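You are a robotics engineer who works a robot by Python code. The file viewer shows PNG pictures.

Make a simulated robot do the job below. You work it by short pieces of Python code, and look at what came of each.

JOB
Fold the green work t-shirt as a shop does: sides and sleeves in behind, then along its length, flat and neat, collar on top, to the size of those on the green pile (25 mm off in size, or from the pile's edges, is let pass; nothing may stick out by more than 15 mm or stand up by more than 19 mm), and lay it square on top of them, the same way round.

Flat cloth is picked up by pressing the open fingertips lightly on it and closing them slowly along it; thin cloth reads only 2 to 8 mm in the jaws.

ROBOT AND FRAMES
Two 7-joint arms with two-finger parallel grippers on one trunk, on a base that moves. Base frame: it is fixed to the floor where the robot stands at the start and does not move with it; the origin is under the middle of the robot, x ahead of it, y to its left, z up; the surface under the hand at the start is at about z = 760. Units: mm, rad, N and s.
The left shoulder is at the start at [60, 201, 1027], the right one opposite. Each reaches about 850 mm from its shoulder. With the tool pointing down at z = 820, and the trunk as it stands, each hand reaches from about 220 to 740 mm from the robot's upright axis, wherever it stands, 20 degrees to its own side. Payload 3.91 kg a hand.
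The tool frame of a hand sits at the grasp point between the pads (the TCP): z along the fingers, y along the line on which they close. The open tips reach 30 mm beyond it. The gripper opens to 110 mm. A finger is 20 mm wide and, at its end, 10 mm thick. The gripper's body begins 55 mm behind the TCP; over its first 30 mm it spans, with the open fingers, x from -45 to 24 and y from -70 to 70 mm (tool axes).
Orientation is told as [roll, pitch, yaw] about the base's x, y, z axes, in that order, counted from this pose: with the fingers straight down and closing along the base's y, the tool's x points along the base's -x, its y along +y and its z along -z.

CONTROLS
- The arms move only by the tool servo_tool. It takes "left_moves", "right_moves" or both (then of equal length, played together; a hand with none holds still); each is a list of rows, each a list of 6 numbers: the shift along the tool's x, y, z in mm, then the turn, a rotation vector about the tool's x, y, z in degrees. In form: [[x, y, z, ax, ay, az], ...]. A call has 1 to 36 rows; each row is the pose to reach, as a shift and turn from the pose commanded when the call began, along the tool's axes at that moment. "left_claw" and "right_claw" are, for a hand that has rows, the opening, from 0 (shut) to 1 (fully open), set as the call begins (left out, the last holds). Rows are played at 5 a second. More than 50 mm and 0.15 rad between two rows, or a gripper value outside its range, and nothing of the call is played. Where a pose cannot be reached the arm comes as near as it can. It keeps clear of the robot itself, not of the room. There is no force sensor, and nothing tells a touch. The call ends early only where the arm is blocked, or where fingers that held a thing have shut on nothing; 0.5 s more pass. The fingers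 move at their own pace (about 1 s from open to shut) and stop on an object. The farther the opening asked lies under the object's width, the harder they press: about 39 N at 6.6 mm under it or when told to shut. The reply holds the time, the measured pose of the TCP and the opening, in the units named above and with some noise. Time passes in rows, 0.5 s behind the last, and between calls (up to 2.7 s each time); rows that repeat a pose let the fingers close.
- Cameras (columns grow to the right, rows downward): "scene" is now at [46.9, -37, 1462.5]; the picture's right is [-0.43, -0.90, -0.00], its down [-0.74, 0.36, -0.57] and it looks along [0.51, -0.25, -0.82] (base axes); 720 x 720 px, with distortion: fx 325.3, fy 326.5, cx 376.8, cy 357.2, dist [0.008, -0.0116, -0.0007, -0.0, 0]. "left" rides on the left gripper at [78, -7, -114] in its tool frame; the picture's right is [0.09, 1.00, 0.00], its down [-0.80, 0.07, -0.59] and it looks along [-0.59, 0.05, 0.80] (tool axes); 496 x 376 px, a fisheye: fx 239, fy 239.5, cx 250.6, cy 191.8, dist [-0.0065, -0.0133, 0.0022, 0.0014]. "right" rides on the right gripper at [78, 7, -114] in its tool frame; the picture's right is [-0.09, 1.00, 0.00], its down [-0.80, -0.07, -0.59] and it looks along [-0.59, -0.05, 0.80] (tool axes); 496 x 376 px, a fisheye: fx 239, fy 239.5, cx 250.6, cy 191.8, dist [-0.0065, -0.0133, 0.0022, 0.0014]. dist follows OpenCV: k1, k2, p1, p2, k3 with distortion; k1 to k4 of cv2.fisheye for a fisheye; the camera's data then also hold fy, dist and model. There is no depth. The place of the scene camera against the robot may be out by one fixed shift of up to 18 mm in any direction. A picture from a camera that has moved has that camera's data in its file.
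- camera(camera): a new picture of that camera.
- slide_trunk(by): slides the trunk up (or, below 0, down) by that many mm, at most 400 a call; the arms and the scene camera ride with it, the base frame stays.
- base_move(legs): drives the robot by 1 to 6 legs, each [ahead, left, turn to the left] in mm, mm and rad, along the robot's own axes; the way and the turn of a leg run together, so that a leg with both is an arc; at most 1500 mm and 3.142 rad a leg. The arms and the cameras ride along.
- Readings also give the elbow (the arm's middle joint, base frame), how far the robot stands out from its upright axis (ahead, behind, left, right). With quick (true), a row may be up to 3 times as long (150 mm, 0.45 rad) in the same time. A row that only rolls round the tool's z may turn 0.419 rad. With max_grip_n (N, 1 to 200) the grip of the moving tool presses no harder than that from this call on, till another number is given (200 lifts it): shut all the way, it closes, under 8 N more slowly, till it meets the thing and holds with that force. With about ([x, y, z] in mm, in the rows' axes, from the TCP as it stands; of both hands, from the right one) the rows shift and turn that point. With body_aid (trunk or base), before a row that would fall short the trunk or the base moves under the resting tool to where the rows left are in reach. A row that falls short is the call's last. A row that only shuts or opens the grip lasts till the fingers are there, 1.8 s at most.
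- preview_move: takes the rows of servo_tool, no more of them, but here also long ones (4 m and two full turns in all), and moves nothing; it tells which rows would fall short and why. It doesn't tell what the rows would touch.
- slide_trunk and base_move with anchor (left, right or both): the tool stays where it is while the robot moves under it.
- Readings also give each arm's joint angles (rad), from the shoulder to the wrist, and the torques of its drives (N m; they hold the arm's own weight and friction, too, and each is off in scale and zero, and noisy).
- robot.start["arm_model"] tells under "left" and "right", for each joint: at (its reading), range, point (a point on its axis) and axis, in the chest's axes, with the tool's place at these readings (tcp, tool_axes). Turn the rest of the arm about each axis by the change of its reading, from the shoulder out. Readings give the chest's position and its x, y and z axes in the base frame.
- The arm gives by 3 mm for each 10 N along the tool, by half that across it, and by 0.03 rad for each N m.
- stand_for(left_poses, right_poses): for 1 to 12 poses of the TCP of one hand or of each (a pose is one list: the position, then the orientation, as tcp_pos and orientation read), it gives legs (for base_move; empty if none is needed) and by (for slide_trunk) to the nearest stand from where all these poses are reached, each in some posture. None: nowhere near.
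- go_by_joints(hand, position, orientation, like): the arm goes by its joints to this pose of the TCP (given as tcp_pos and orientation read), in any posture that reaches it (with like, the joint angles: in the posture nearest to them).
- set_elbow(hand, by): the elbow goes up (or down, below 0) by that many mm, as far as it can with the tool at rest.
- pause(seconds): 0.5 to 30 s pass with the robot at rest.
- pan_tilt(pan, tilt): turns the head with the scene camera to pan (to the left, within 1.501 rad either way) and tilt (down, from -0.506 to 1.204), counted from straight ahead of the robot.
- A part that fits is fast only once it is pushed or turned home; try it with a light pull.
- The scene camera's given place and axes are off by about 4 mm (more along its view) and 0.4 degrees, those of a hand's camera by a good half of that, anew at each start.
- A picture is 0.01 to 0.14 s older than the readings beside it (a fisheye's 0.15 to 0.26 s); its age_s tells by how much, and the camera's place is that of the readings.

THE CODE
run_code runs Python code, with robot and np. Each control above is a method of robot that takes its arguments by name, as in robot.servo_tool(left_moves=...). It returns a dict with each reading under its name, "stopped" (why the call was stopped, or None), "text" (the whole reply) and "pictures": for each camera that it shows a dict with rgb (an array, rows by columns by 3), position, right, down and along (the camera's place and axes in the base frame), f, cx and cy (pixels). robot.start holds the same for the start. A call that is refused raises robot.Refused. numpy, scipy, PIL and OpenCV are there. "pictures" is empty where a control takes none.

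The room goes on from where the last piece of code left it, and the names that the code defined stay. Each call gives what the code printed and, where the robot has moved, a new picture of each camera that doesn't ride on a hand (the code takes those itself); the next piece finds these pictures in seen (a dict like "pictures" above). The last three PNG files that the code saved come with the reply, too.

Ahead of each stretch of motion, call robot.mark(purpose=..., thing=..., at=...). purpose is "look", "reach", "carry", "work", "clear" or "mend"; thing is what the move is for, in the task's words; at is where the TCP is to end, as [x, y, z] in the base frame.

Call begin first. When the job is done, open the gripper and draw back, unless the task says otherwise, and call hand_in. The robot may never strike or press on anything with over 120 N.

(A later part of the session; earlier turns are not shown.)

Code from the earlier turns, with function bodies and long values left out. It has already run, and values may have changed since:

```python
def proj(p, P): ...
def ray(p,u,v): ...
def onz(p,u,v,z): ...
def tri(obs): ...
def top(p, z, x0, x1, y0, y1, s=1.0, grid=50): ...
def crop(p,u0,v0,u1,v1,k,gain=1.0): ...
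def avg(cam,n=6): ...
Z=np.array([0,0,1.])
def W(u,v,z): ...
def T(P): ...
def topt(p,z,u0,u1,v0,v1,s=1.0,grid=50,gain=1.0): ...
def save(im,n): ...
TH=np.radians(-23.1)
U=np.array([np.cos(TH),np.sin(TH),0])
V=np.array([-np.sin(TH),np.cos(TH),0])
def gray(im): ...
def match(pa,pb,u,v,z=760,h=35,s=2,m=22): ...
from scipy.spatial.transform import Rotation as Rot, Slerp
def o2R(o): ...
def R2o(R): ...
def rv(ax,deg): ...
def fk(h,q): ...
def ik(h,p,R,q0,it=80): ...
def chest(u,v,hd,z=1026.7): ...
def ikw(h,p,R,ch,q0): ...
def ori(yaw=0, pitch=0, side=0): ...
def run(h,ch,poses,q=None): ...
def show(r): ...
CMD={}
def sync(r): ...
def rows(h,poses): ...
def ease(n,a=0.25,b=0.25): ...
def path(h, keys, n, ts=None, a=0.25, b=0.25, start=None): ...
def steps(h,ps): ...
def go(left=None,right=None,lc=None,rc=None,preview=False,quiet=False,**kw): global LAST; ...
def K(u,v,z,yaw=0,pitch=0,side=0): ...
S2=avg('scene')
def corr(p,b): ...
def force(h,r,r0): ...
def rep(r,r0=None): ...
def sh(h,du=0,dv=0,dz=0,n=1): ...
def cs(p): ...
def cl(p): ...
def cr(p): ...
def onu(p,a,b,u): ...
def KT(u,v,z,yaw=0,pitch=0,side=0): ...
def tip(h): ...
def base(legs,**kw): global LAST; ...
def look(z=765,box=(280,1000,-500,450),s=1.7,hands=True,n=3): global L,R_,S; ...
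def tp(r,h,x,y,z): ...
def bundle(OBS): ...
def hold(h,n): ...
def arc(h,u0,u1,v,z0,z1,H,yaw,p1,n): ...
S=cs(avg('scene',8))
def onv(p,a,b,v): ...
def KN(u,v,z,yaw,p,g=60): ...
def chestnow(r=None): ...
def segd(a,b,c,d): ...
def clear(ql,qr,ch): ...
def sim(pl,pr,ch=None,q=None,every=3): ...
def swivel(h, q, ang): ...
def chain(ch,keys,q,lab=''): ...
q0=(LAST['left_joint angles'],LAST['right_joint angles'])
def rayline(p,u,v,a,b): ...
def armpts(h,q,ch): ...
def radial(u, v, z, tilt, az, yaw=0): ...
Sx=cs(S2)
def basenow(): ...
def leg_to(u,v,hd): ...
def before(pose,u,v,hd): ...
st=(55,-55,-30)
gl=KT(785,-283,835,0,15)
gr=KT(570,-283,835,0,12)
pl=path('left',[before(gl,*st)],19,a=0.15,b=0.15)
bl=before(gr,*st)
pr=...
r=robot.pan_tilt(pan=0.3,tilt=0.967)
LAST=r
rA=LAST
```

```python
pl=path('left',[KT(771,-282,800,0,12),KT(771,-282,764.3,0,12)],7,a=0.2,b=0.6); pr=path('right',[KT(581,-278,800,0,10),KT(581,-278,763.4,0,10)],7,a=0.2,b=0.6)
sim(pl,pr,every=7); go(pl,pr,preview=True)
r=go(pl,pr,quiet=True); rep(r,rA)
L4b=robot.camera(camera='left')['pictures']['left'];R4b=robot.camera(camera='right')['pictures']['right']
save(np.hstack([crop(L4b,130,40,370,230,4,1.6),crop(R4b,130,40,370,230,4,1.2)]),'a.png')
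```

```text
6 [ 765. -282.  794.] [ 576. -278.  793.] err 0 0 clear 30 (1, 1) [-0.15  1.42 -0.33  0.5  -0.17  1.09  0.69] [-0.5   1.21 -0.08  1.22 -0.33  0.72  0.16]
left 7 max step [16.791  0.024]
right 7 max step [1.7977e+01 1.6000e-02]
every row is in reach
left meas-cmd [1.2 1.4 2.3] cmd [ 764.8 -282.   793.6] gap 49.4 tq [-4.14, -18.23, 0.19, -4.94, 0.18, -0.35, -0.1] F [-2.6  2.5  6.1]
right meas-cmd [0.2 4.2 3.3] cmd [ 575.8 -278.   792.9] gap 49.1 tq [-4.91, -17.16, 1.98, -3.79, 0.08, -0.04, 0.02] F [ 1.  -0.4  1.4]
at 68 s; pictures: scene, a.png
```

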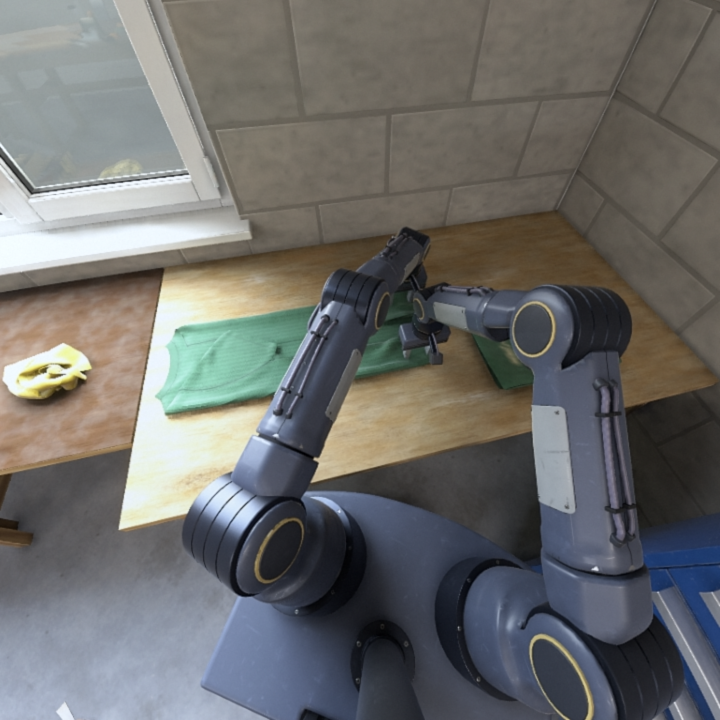

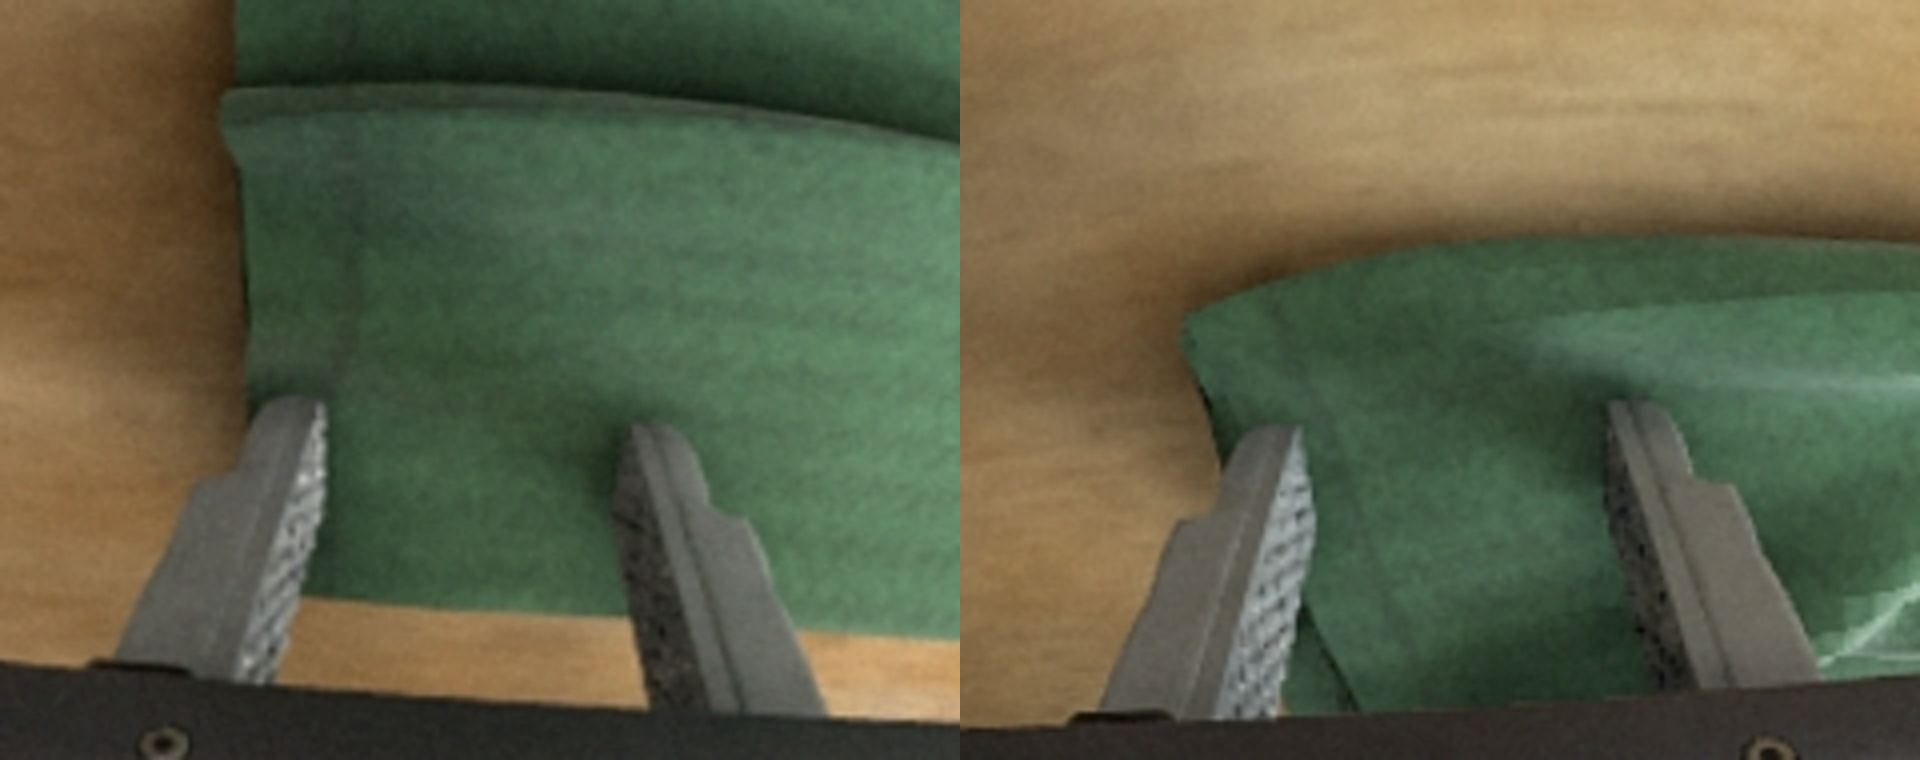

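```python
r=go(hold('left',9),hold('right',9),0,0,quiet=True,max_grip_n=7.5); rep(r,rA); print(r['clock'])
L5=avg('left',1);R5=avg('right',1)
save(np.hstack([crop(L5,130,20,370,230,4,1.6),crop(R5,130,20,370,230,4,1.2)]),'a.png')
look(box=(280,1000,-850,450),s=1.4,hands=False)
```

```text
left meas-cmd [1.1 1.2 2.7] cmd [ 764.8 -282.   793.6] gap 10.7 tq [-3.87, -18.1, -0.52, -4.3, 0.15, -0.12, -0.07] F [-1.4  0.9  5.9]
right meas-cmd [0.9 4.6 3.4] cmd [ 575.8 -278.   792.9] gap 10.4 tq [-3.81, -16.74, 1.09, -3.12, -0.1, 0.01, -0.02] F [1.9 1.3 2.4]
73.6
at 75 s; pictures: scene, a.png, c.png
```

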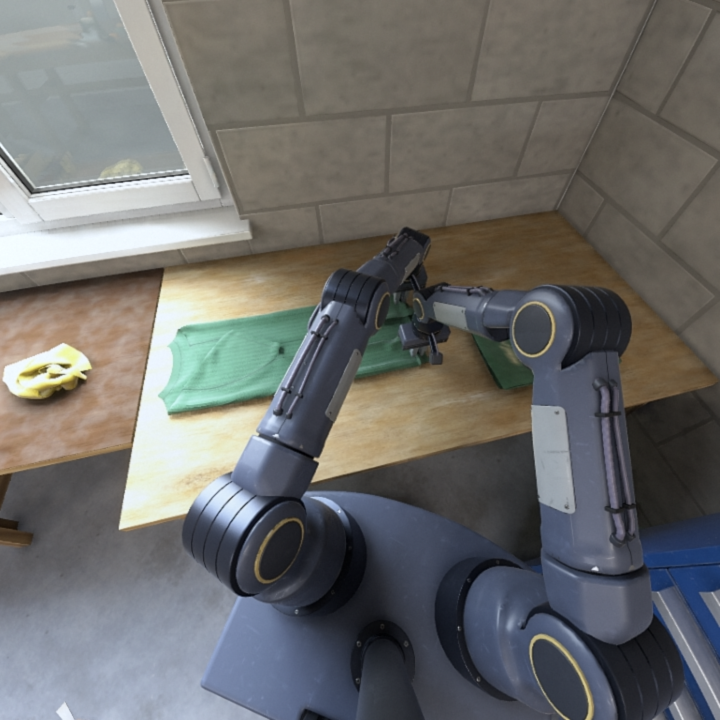

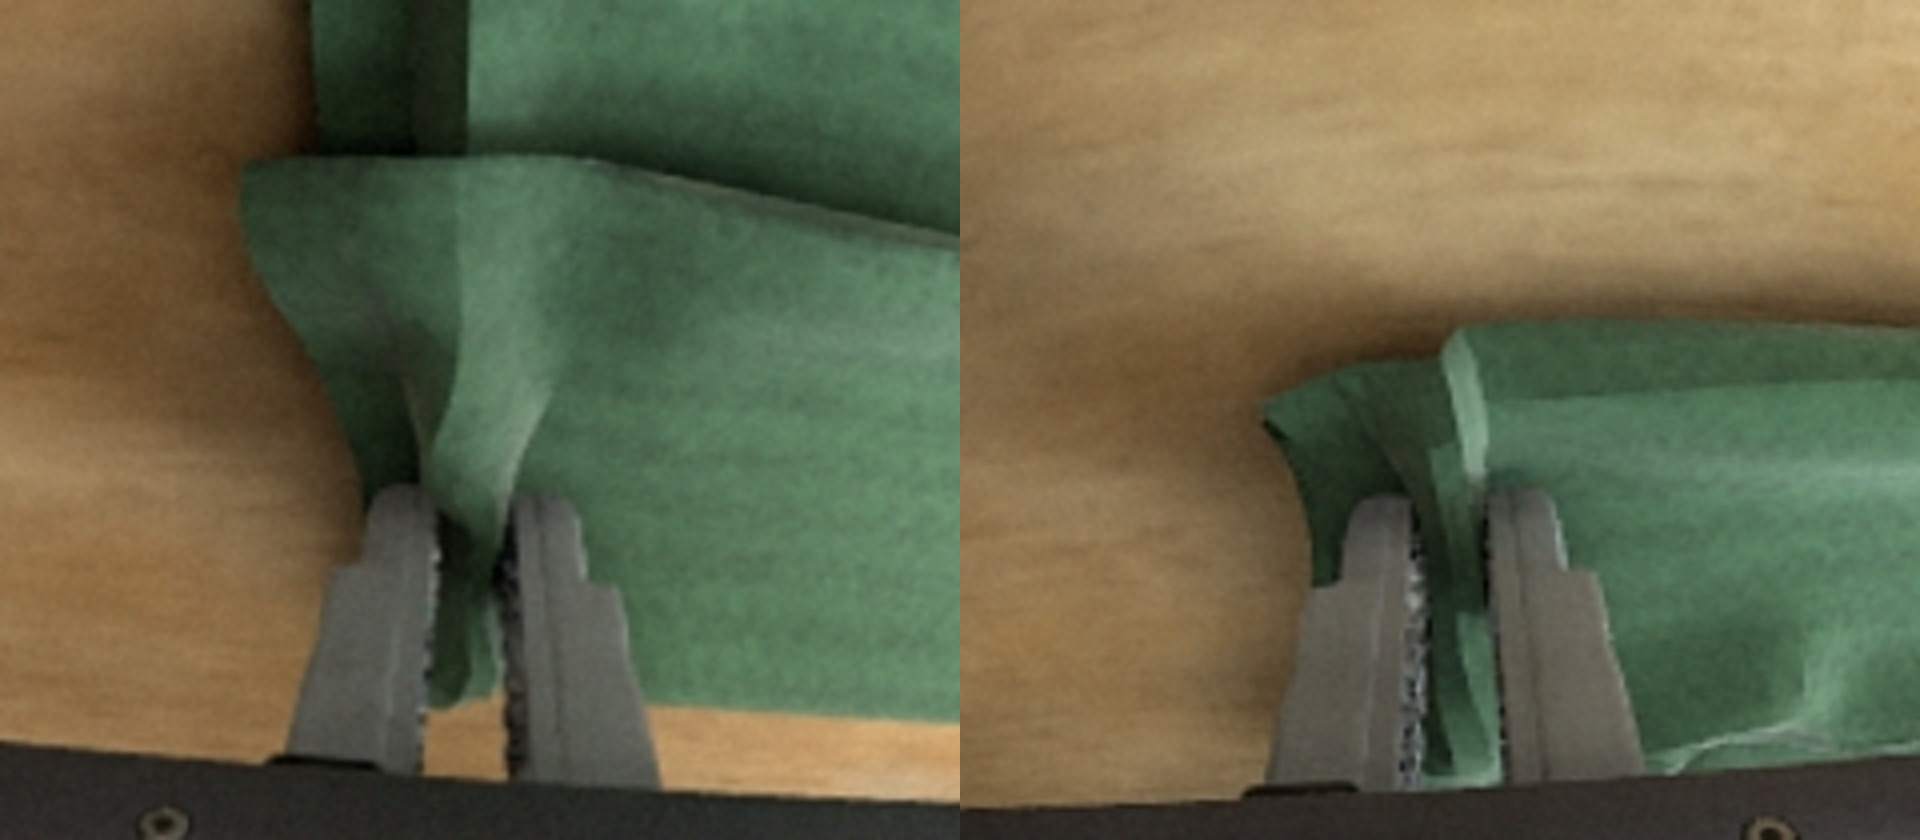

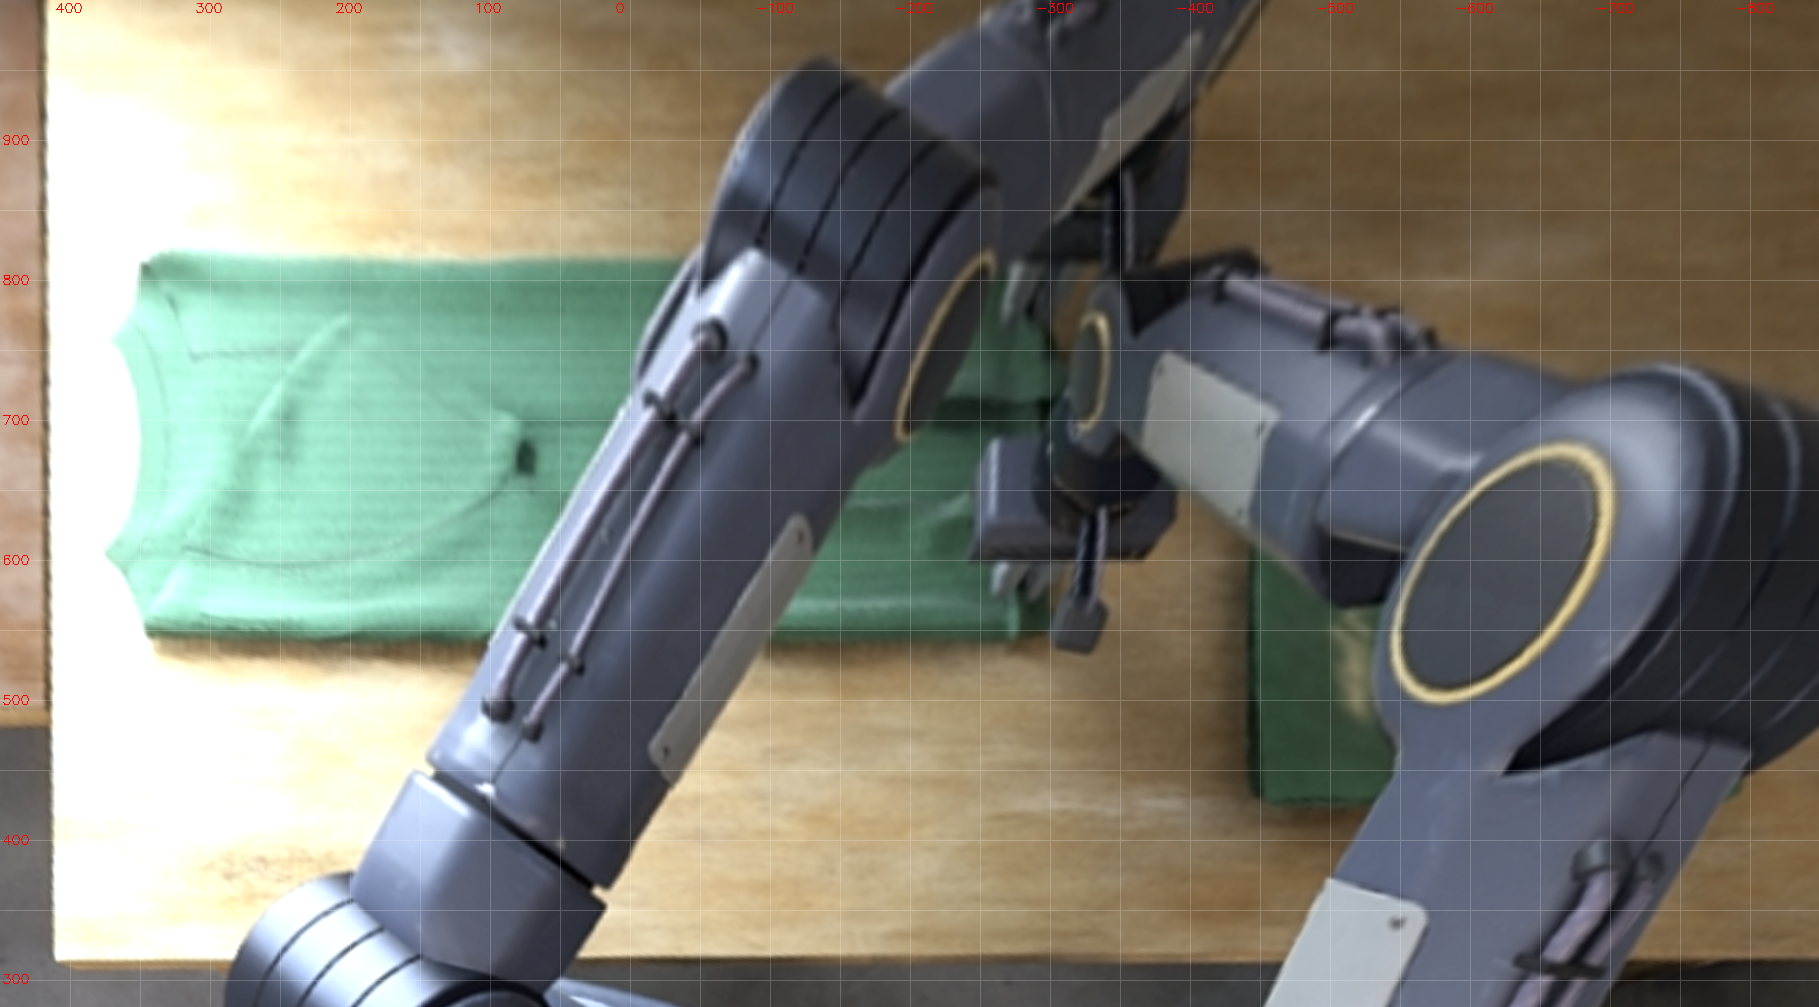

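```python
kl=[KT(771,-305,830,0,14,-8),KT(771,-365,930,0,18,-25),KT(771,-395,1040,0,20,-35)]
kr=[KT(580,-301,830,0,10,-4),KT(580,-361,930,0,12,-12),KT(580,-391,1040,0,14,-18)]
pl=path('left',kl,15,a=0.25,b=0.3); pr=path('right',kr,15,a=0.25,b=0.3)
sim(pl,pr,every=3); go(pl,pr,preview=True)
```

```text
2 [ 764. -290.  825.] [ 575. -287.  825.] err 0 0 clear 28 (4, 3) [-0.16  1.34 -0.3   0.57 -0.15  1.05  0.69] [-0.52  1.15 -0.1   1.22 -0.34  0.78  0.16]
5 [ 763. -320.  896.] [ 574. -319.  897.] err 0 0 clear 23 (4, 3) [-0.2   1.2  -0.25  0.66 -0.1   0.96  0.7 ] [-0.56  1.03 -0.14  1.21 -0.38  0.91  0.14]
8 [ 762. -356.  966.] [ 574. -358.  968.] err 0 0 clear 19 (4, 3) [-0.22  1.12 -0.18  0.67 -0.04  0.89  0.71] [-0.58  0.92 -0.18  1.16 -0.43  1.02  0.08]
11 [ 761. -375. 1036.] [ 573. -378. 1040.] err 0 0 clear 19 (4, 3) [-0.24  1.07 -0.15  0.57 -0.    0.94  0.74] [-0.61  0.85 -0.2   1.06 -0.46  1.16  0.02]
14 [ 761. -379. 1063.] [ 573. -382. 1068.] err 0 0 clear 19 (4, 3) [-0.25  1.06 -0.14  0.53  0.01  0.96  0.75] [-0.62  0.84 -0.2   1.01 -0.48  1.22  0.  ]
left 15 max step [26.959  0.073]
right 15 max step [27.709  0.034]
every row is in reach
at 75 s; pictures: scene
```

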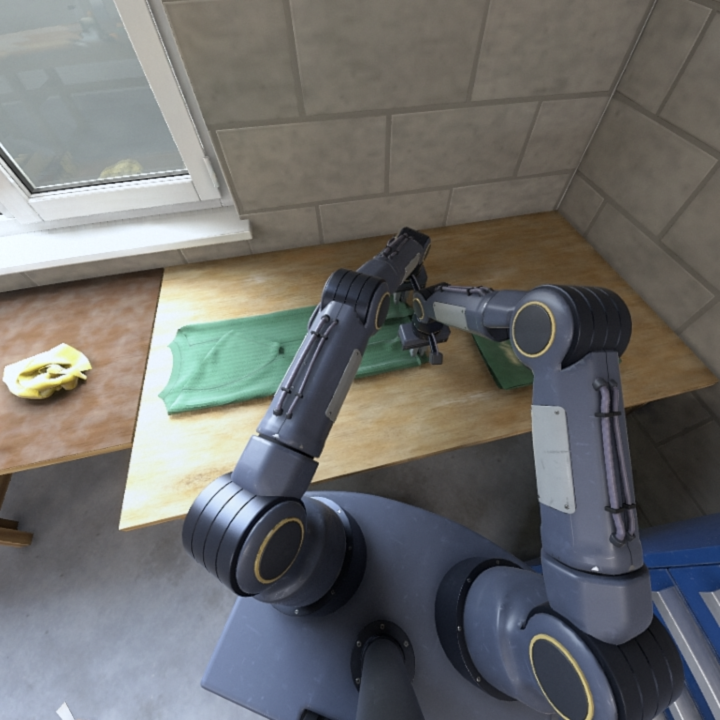

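```python
kl=[KT(771,-305,830,0,13,-8),KT(771,-365,930,0,16,-25),KT(771,-395,1040,0,18,-35)]
kr=[KT(580,-301,830,0,14,-4),KT(580,-361,930,0,18,-12),KT(580,-391,1040,0,20,-18)]
pl=path('left',kl,15,a=0.25,b=0.3); pr=path('right',kr,15,a=0.25,b=0.3)
sim(pl,pr,every=5)
robot.mark(purpose='work',thing='green work t-shirt',at=pl[-1][0].round().tolist())
r=go(pl,pr,0,0,max_grip_n=15); rep(r)
look(box=(280,1000,-850,450),s=1.4)
```

```text
4 [ 764. -307.  872.] [ 572. -305.  873.] err 0 0 clear 36 (4, 3) [-0.18  1.25 -0.26  0.61 -0.11  1.03  0.68] [-0.56  1.03 -0.14  1.31 -0.38  0.74  0.17]
9 [ 762. -364.  991.] [ 570. -367.  993.] err 0 0 clear 36 (4, 3) [-0.21  1.12 -0.15  0.57 -0.01  0.96  0.7 ] [-0.6   0.83 -0.2   1.26 -0.46  0.9   0.09]
14 [ 762. -379. 1063.] [ 570. -382. 1067.] err 0 0 clear 35 (4, 3) [-0.23  1.09 -0.12  0.46  0.03  1.03  0.73] [-0.63  0.76 -0.22  1.16 -0.49  1.05  0.03]
left uvz [ 761.3 -378.4 1063.4] z-axis [ 0.306 -0.544 -0.781] y-axis [ 0.006  0.822 -0.57 ] gap 6.8 q [-0.23, 1.072, -0.122, 0.482, 0.024, 1.021, 0.717]
right uvz [ 569.7 -378.4 1067.9] z-axis [ 0.34  -0.291 -0.894] y-axis [ 0.001  0.951 -0.309] gap 6.8 q [-0.653, 0.759, -0.223, 1.161, -0.496, 1.054, 0.044]
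base [ 55.1 -54.1   0. ] hd -30.93 chest z 1026.6 t 78.6 stopped None
left meas-cmd [-0.4  0.3  0. ] cmd [ 761.7 -378.6 1063.4] gap 6.8 tq [-4.55, -20.93, 1.48, -6.9, 0.53, -0.84, -0.07] F 
right meas-cmd [0.  3.9 1.1] cmd [ 569.7 -382.3 1066.8] gap 6.8 tq [-4.54, -16.29, 1.42, -5.97, -0.28, -0.28, -0.01] F
at 79 s; pictures: scene, c.png, a.png
```

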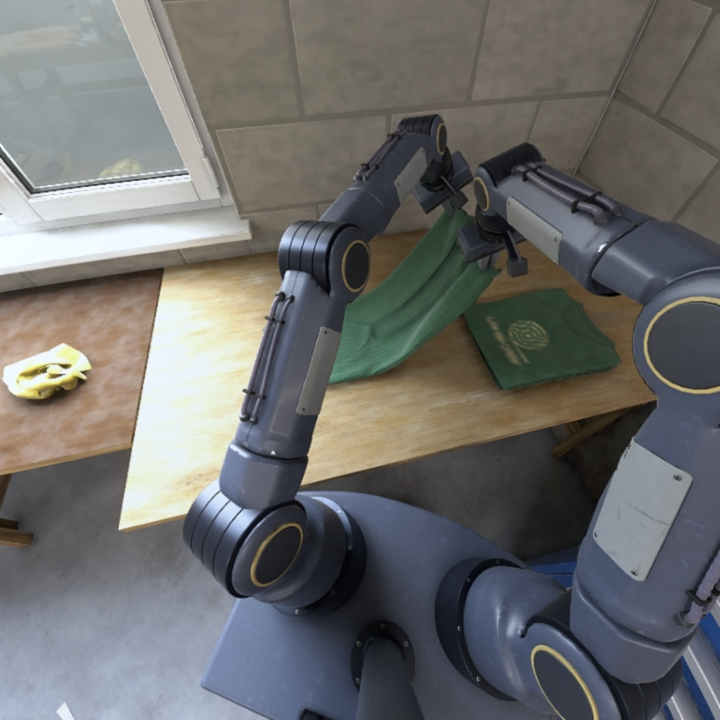

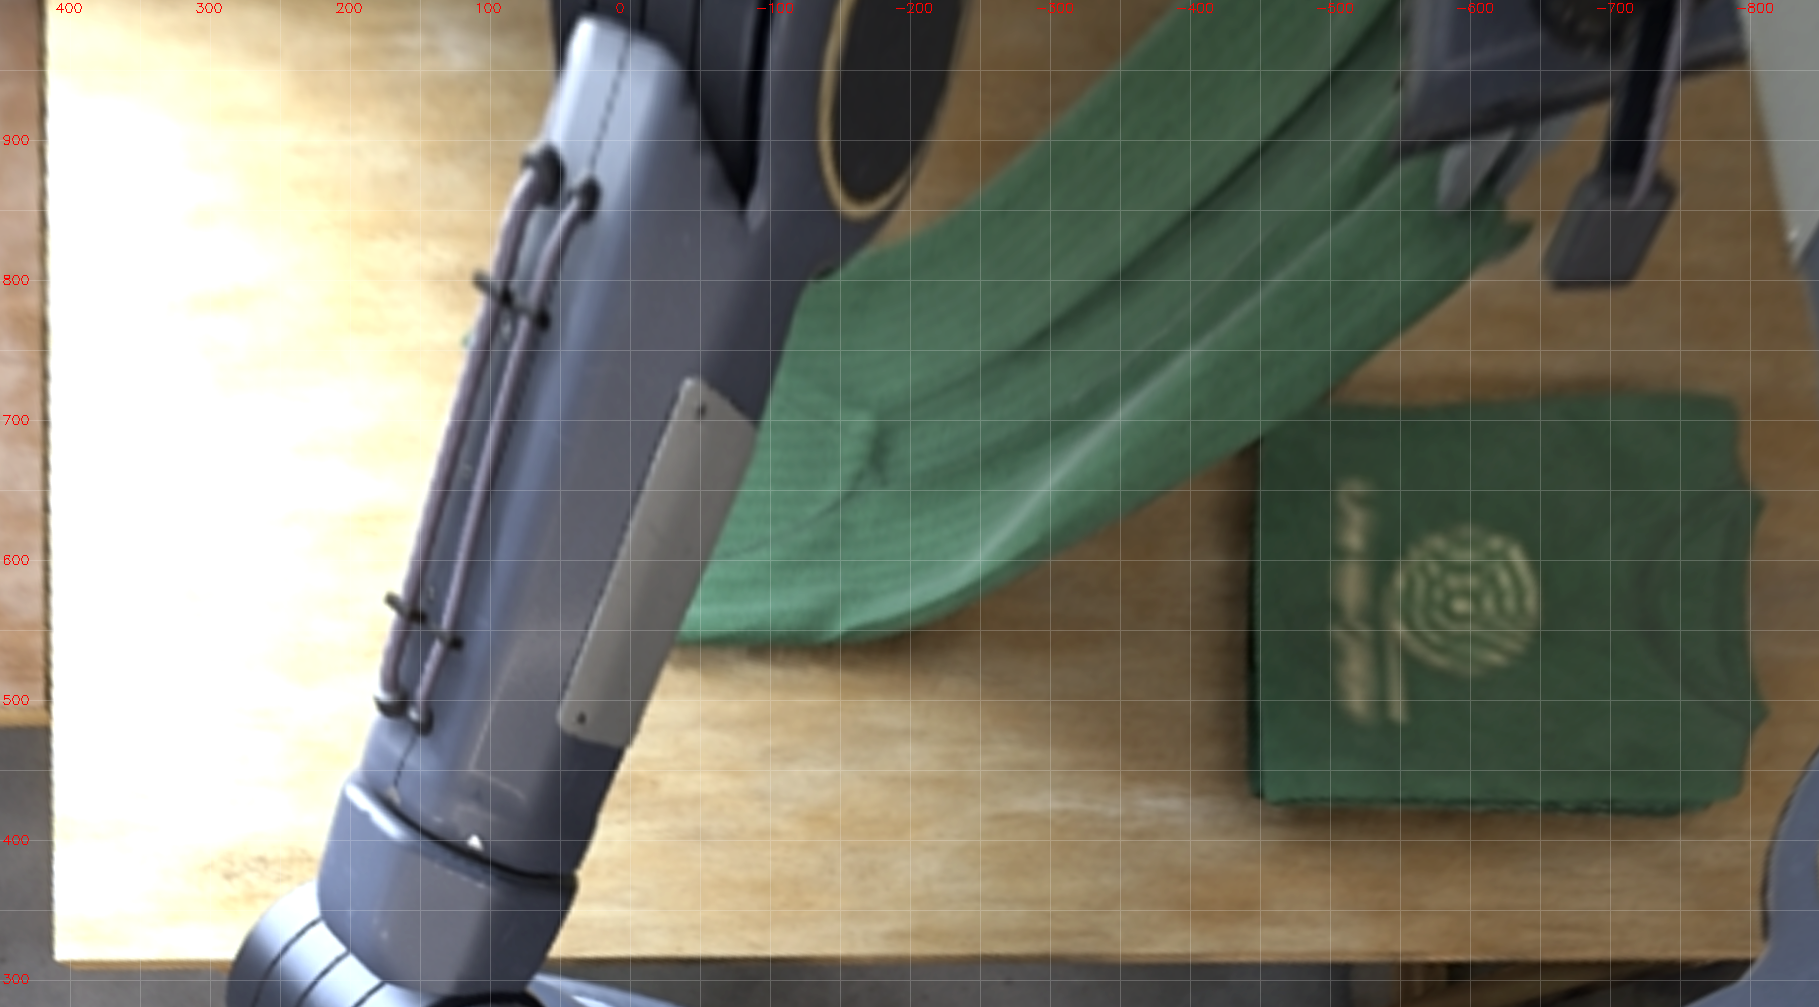

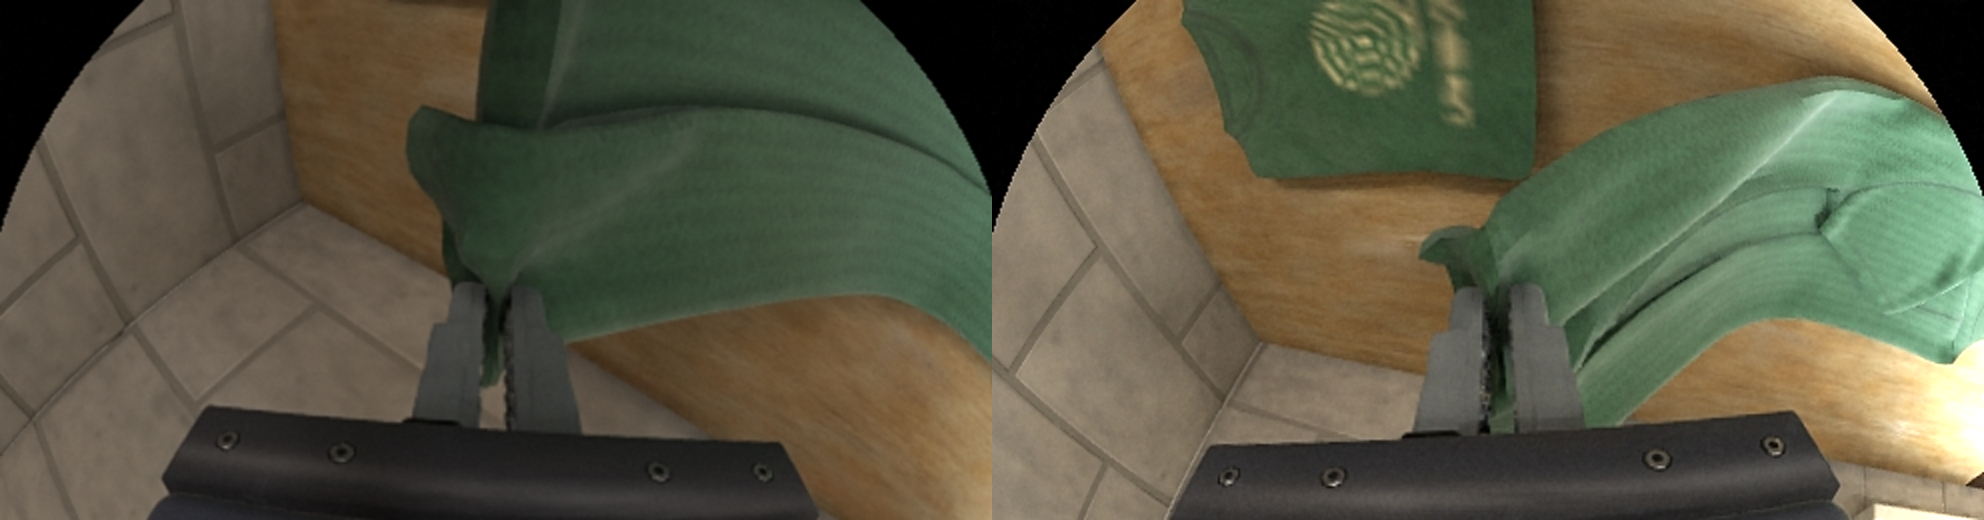

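```python
ks=[(-265,1048),(-150,1005),(-62,920),(-12,845),(3,805)]
tl=[(14,-30),(10,-28),(8,-25),(8,-22),(8,-20)]; tr=[(20,-18),(20,-18),(20,-15),(20,-13),(20,-12)]
pl=path('left',[KT(771,v,z,0,*t) for (v,z),t in zip(ks,tl)],24,a=0.2,b=0.3); pr=path('right',[KT(580,v+1,z,0,*t) for (v,z),t in zip(ks,tr)],24,a=0.2,b=0.3)
sim(pl,pr,every=4); go(pl,pr,preview=True)
```

```text
3 [ 762. -331. 1071.] [ 570. -335. 1073.] err 0 0 clear 38 (4, 3) [-0.19  0.96 -0.11  0.63  0.03  1.02  0.66] [-0.73  0.77 -0.22  1.17 -0.5   1.08  0.12]
7 [ 764. -223. 1070.] [ 570. -227. 1071.] err 0 0 clear 47 (4, 3) [-0.05  0.75 -0.09  0.87  0.06  1.06  0.5 ] [-0.91  0.86 -0.21  1.13 -0.5   1.16  0.3 ]
11 [ 766. -122. 1022.] [ 570. -126. 1022.] err 0 0 clear 47 (1, 1) [ 0.15  0.65 -0.06  1.07  0.11  1.04  0.28] [-1.04  1.01 -0.2   1.08 -0.49  1.15  0.49]
15 [767. -44. 941.] [570. -48. 940.] err 0 0 clear 51 (1, 1) [ 0.33  0.67 -0.05  1.2   0.14  0.94  0.08] [-1.11  1.2  -0.17  1.04 -0.46  1.05  0.64]
19 [767.   3. 863.] [570.  -0. 862.] err 0 0 clear 46 (0, 1) [ 0.44  0.75 -0.06  1.26  0.14  0.81 -0.05] [-1.14  1.38 -0.16  0.96 -0.45  0.96  0.74]
23 [767.  13. 833.] [570.  10. 833.] err 0 0 clear 44 (0, 1) [ 0.46  0.8  -0.07  1.26  0.13  0.77 -0.07] [-1.14  1.45 -0.16  0.93 -0.45  0.92  0.77]
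left 24 max step [2.9057e+01 2.4000e-02]
right 24 max step [2.9114e+01 1.2000e-02]
every row is in reach
at 79 s; pictures: scene
```

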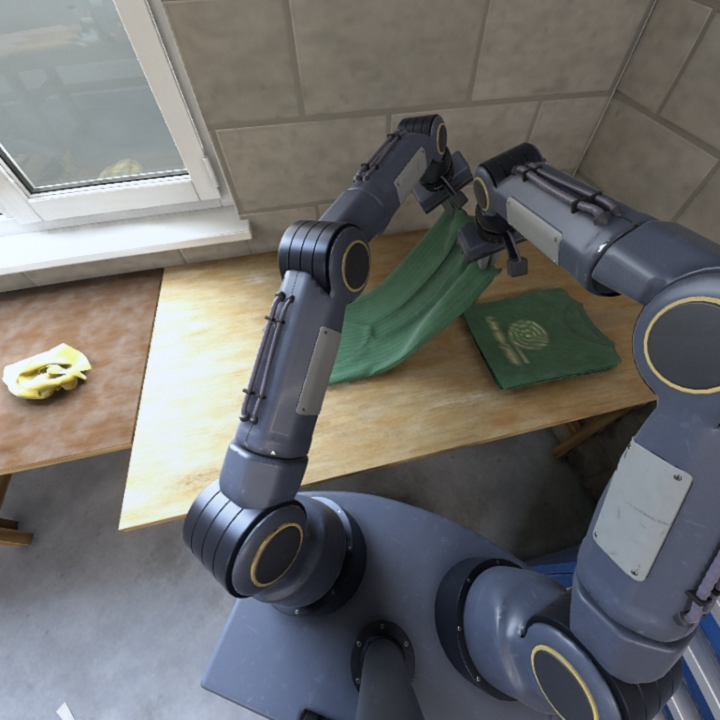

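```python
robot.mark(purpose='work',thing='green work t-shirt',at=pl[-1][0].round().tolist())
r=go(pl,pr); rep(r)
look(z=775,box=(400,950,-500,300),s=2.2)
save(np.hstack([topt(L,775,500,860,-300,160,2,gain=1.2),topt(R_,775,500,860,-300,160,2,gain=1.1)]),'b.png')
```

```text
left uvz [768.4  14.1 835.4] z-axis [ 0.141 -0.337 -0.931] y-axis [ 0.009  0.941 -0.339] gap 6.8 q [0.457, 0.794, -0.07, 1.262, 0.127, 0.77, -0.077]
right uvz [570.3  14.1 833.1] z-axis [ 0.34  -0.196 -0.92 ] y-axis [ 0.002  0.978 -0.208] gap 6.8 q [-1.147, 1.452, -0.161, 0.92, -0.442, 0.935, 0.768]
base [ 55.1 -54.1   0. ] hd -30.93 chest z 1026.6 t 85.0 stopped None
left meas-cmd [1.6 0.9 2.5] cmd [766.8  13.2 832.9] gap 6.8 tq [-2.93, -18.52, 1.19, -4.37, 0.4, -0.22, 0.04] F 
right meas-cmd [0.6 4.2 0.5] cmd [569.7   9.9 832.6] gap 6.8 tq [-2.85, -22.38, 0.28, -5.34, -0.23, -0.02, 0.02] F
at 86 s; pictures: scene, c.png, a.png, b.png
```

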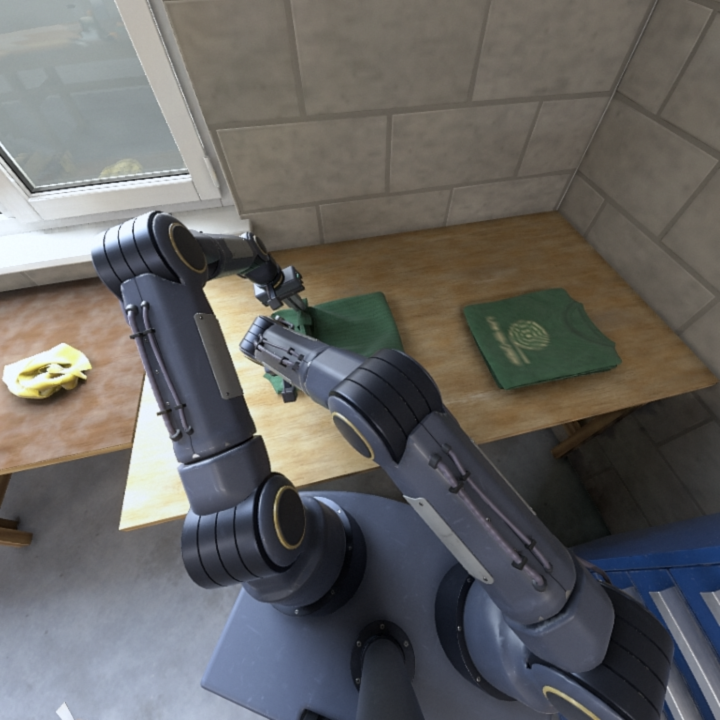

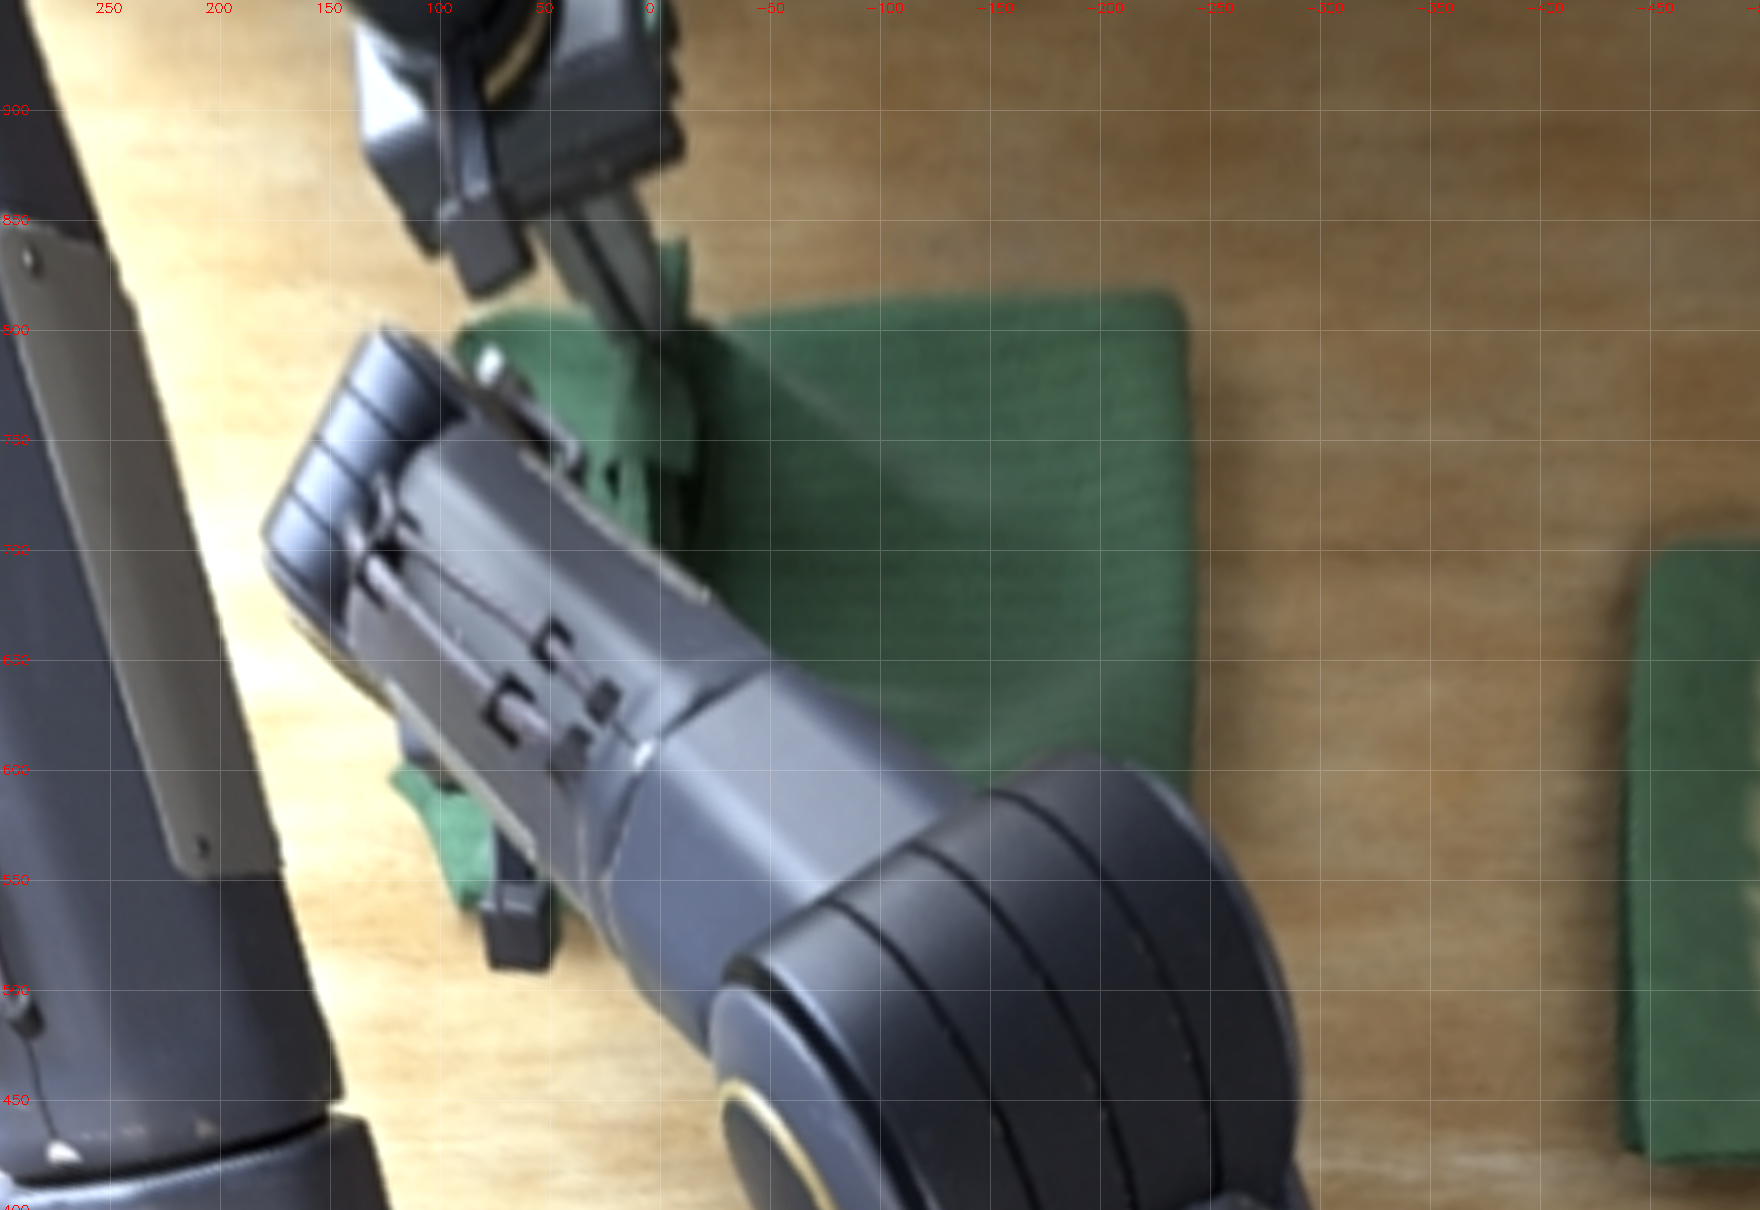

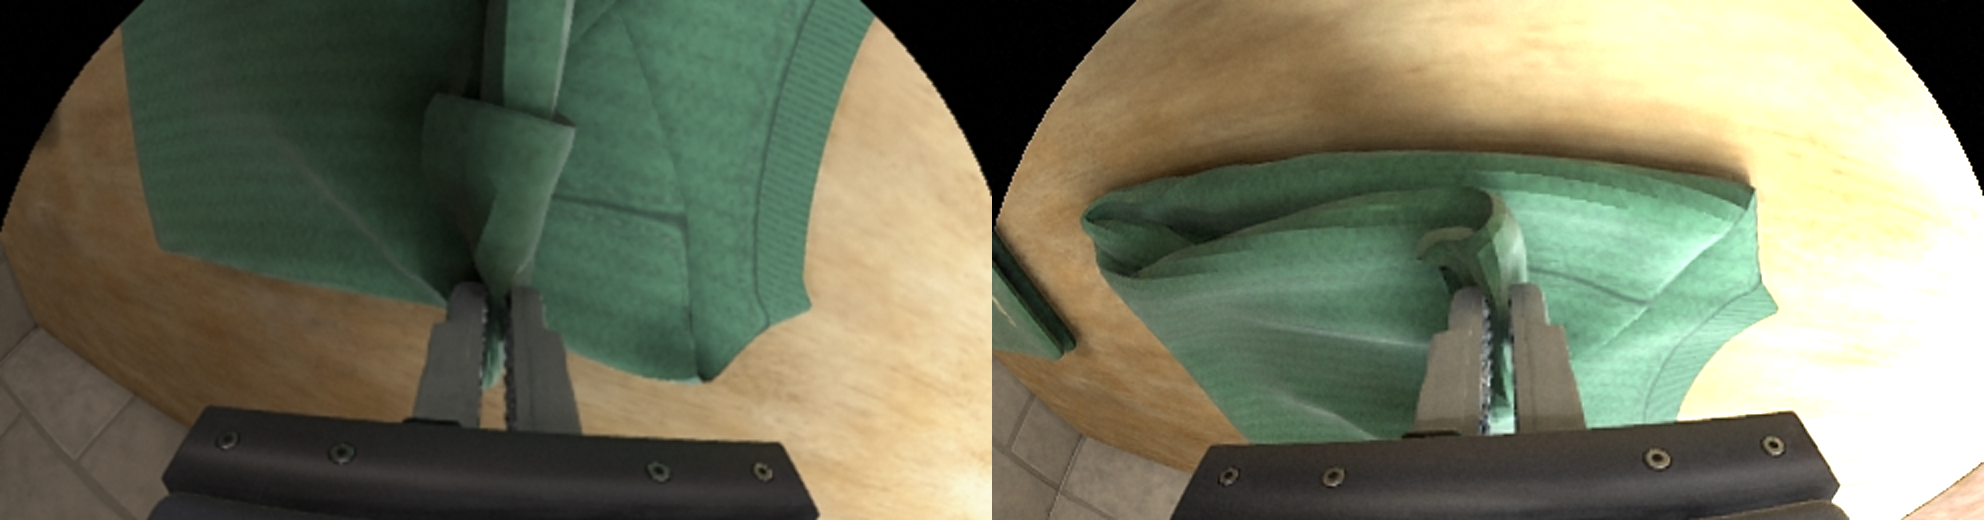

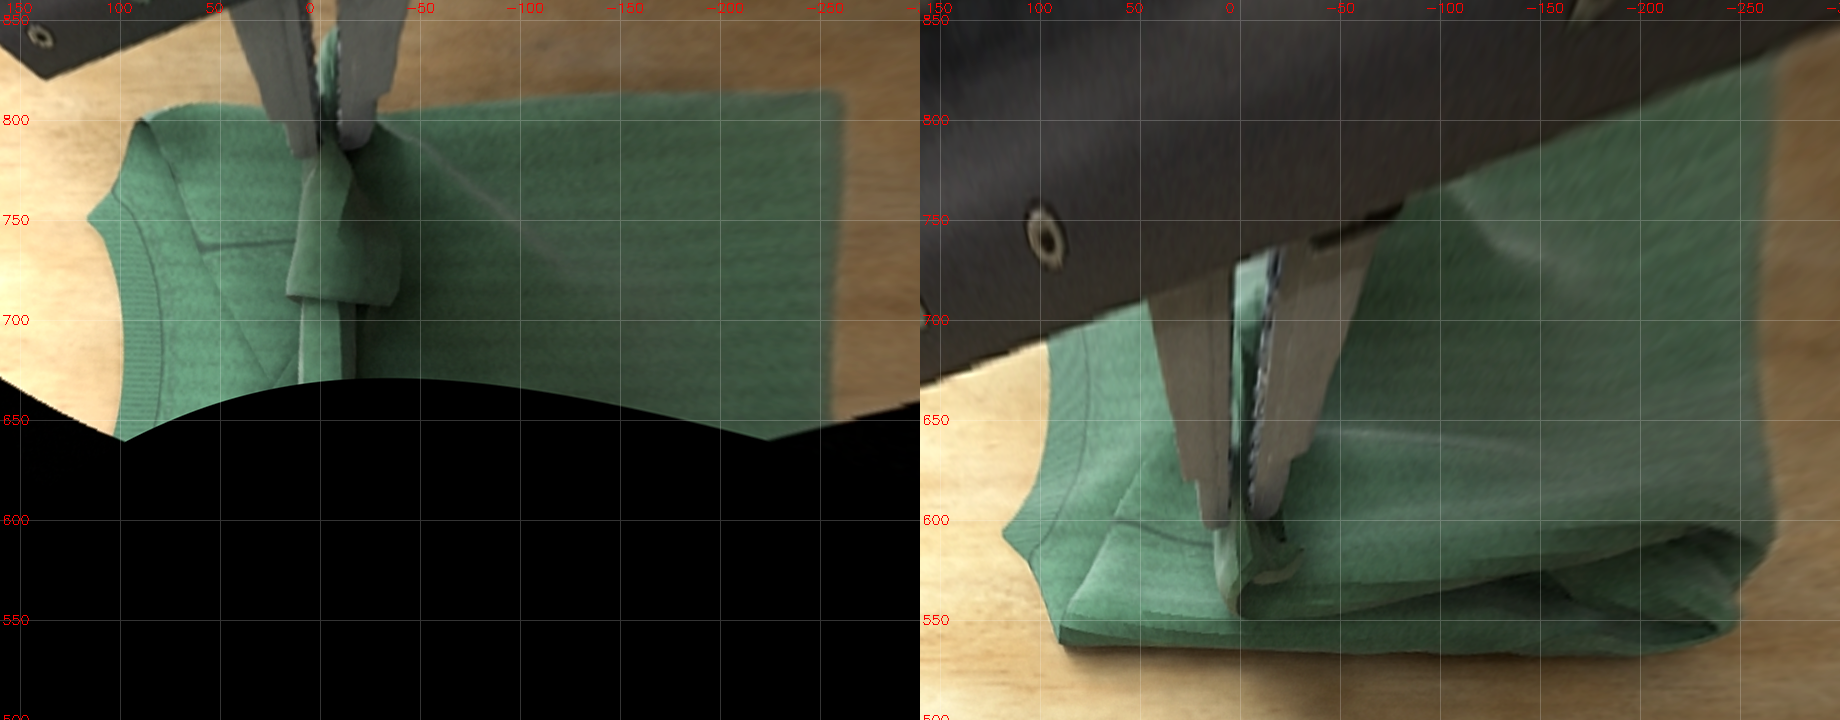

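```python
R_=cr(avg('right',5));L=cl(avg('left',5))
save(crop(R_,20,50,300,230,6,1.3),'a.png')
save(crop(L,40,0,460,220,4,1.4),'b.png')
print(T(R_['position']),T(L['position']),T(S['position']))
for nm,px in dict(top=(72,137),corner=(47,108),edge=(130,117),hook=(243,96)).items(): print(nm,[onu(R_,*px,u) for u in (540,550,560,575)])
```

```text
[459.22909977  35.66689067 912.0927377 ] [675.8760674   47.34953149 935.32289607] [ 120.75350699  -51.49330958 1472.73269985]
top [array([ 540., -119.,  830.]), array([ 550., -138.,  820.]), array([ 560., -157.,  810.]), array([ 575., -186.,  795.])]
corner [array([ 540., -223.,  782.]), array([ 550., -254.,  766.]), array([ 560., -286.,  749.]), array([ 575., -334.,  725.])]
edge [array([540., -69., 813.]), array([550., -82., 801.]), array([560., -95., 789.]), array([ 575., -115.,  770.])]
hook [array([540.,   3., 793.]), array([550.,  -1., 778.]), array([560.,  -6., 764.]), array([575., -12., 742.])]
at 86 s; pictures: a.png, b.png
```

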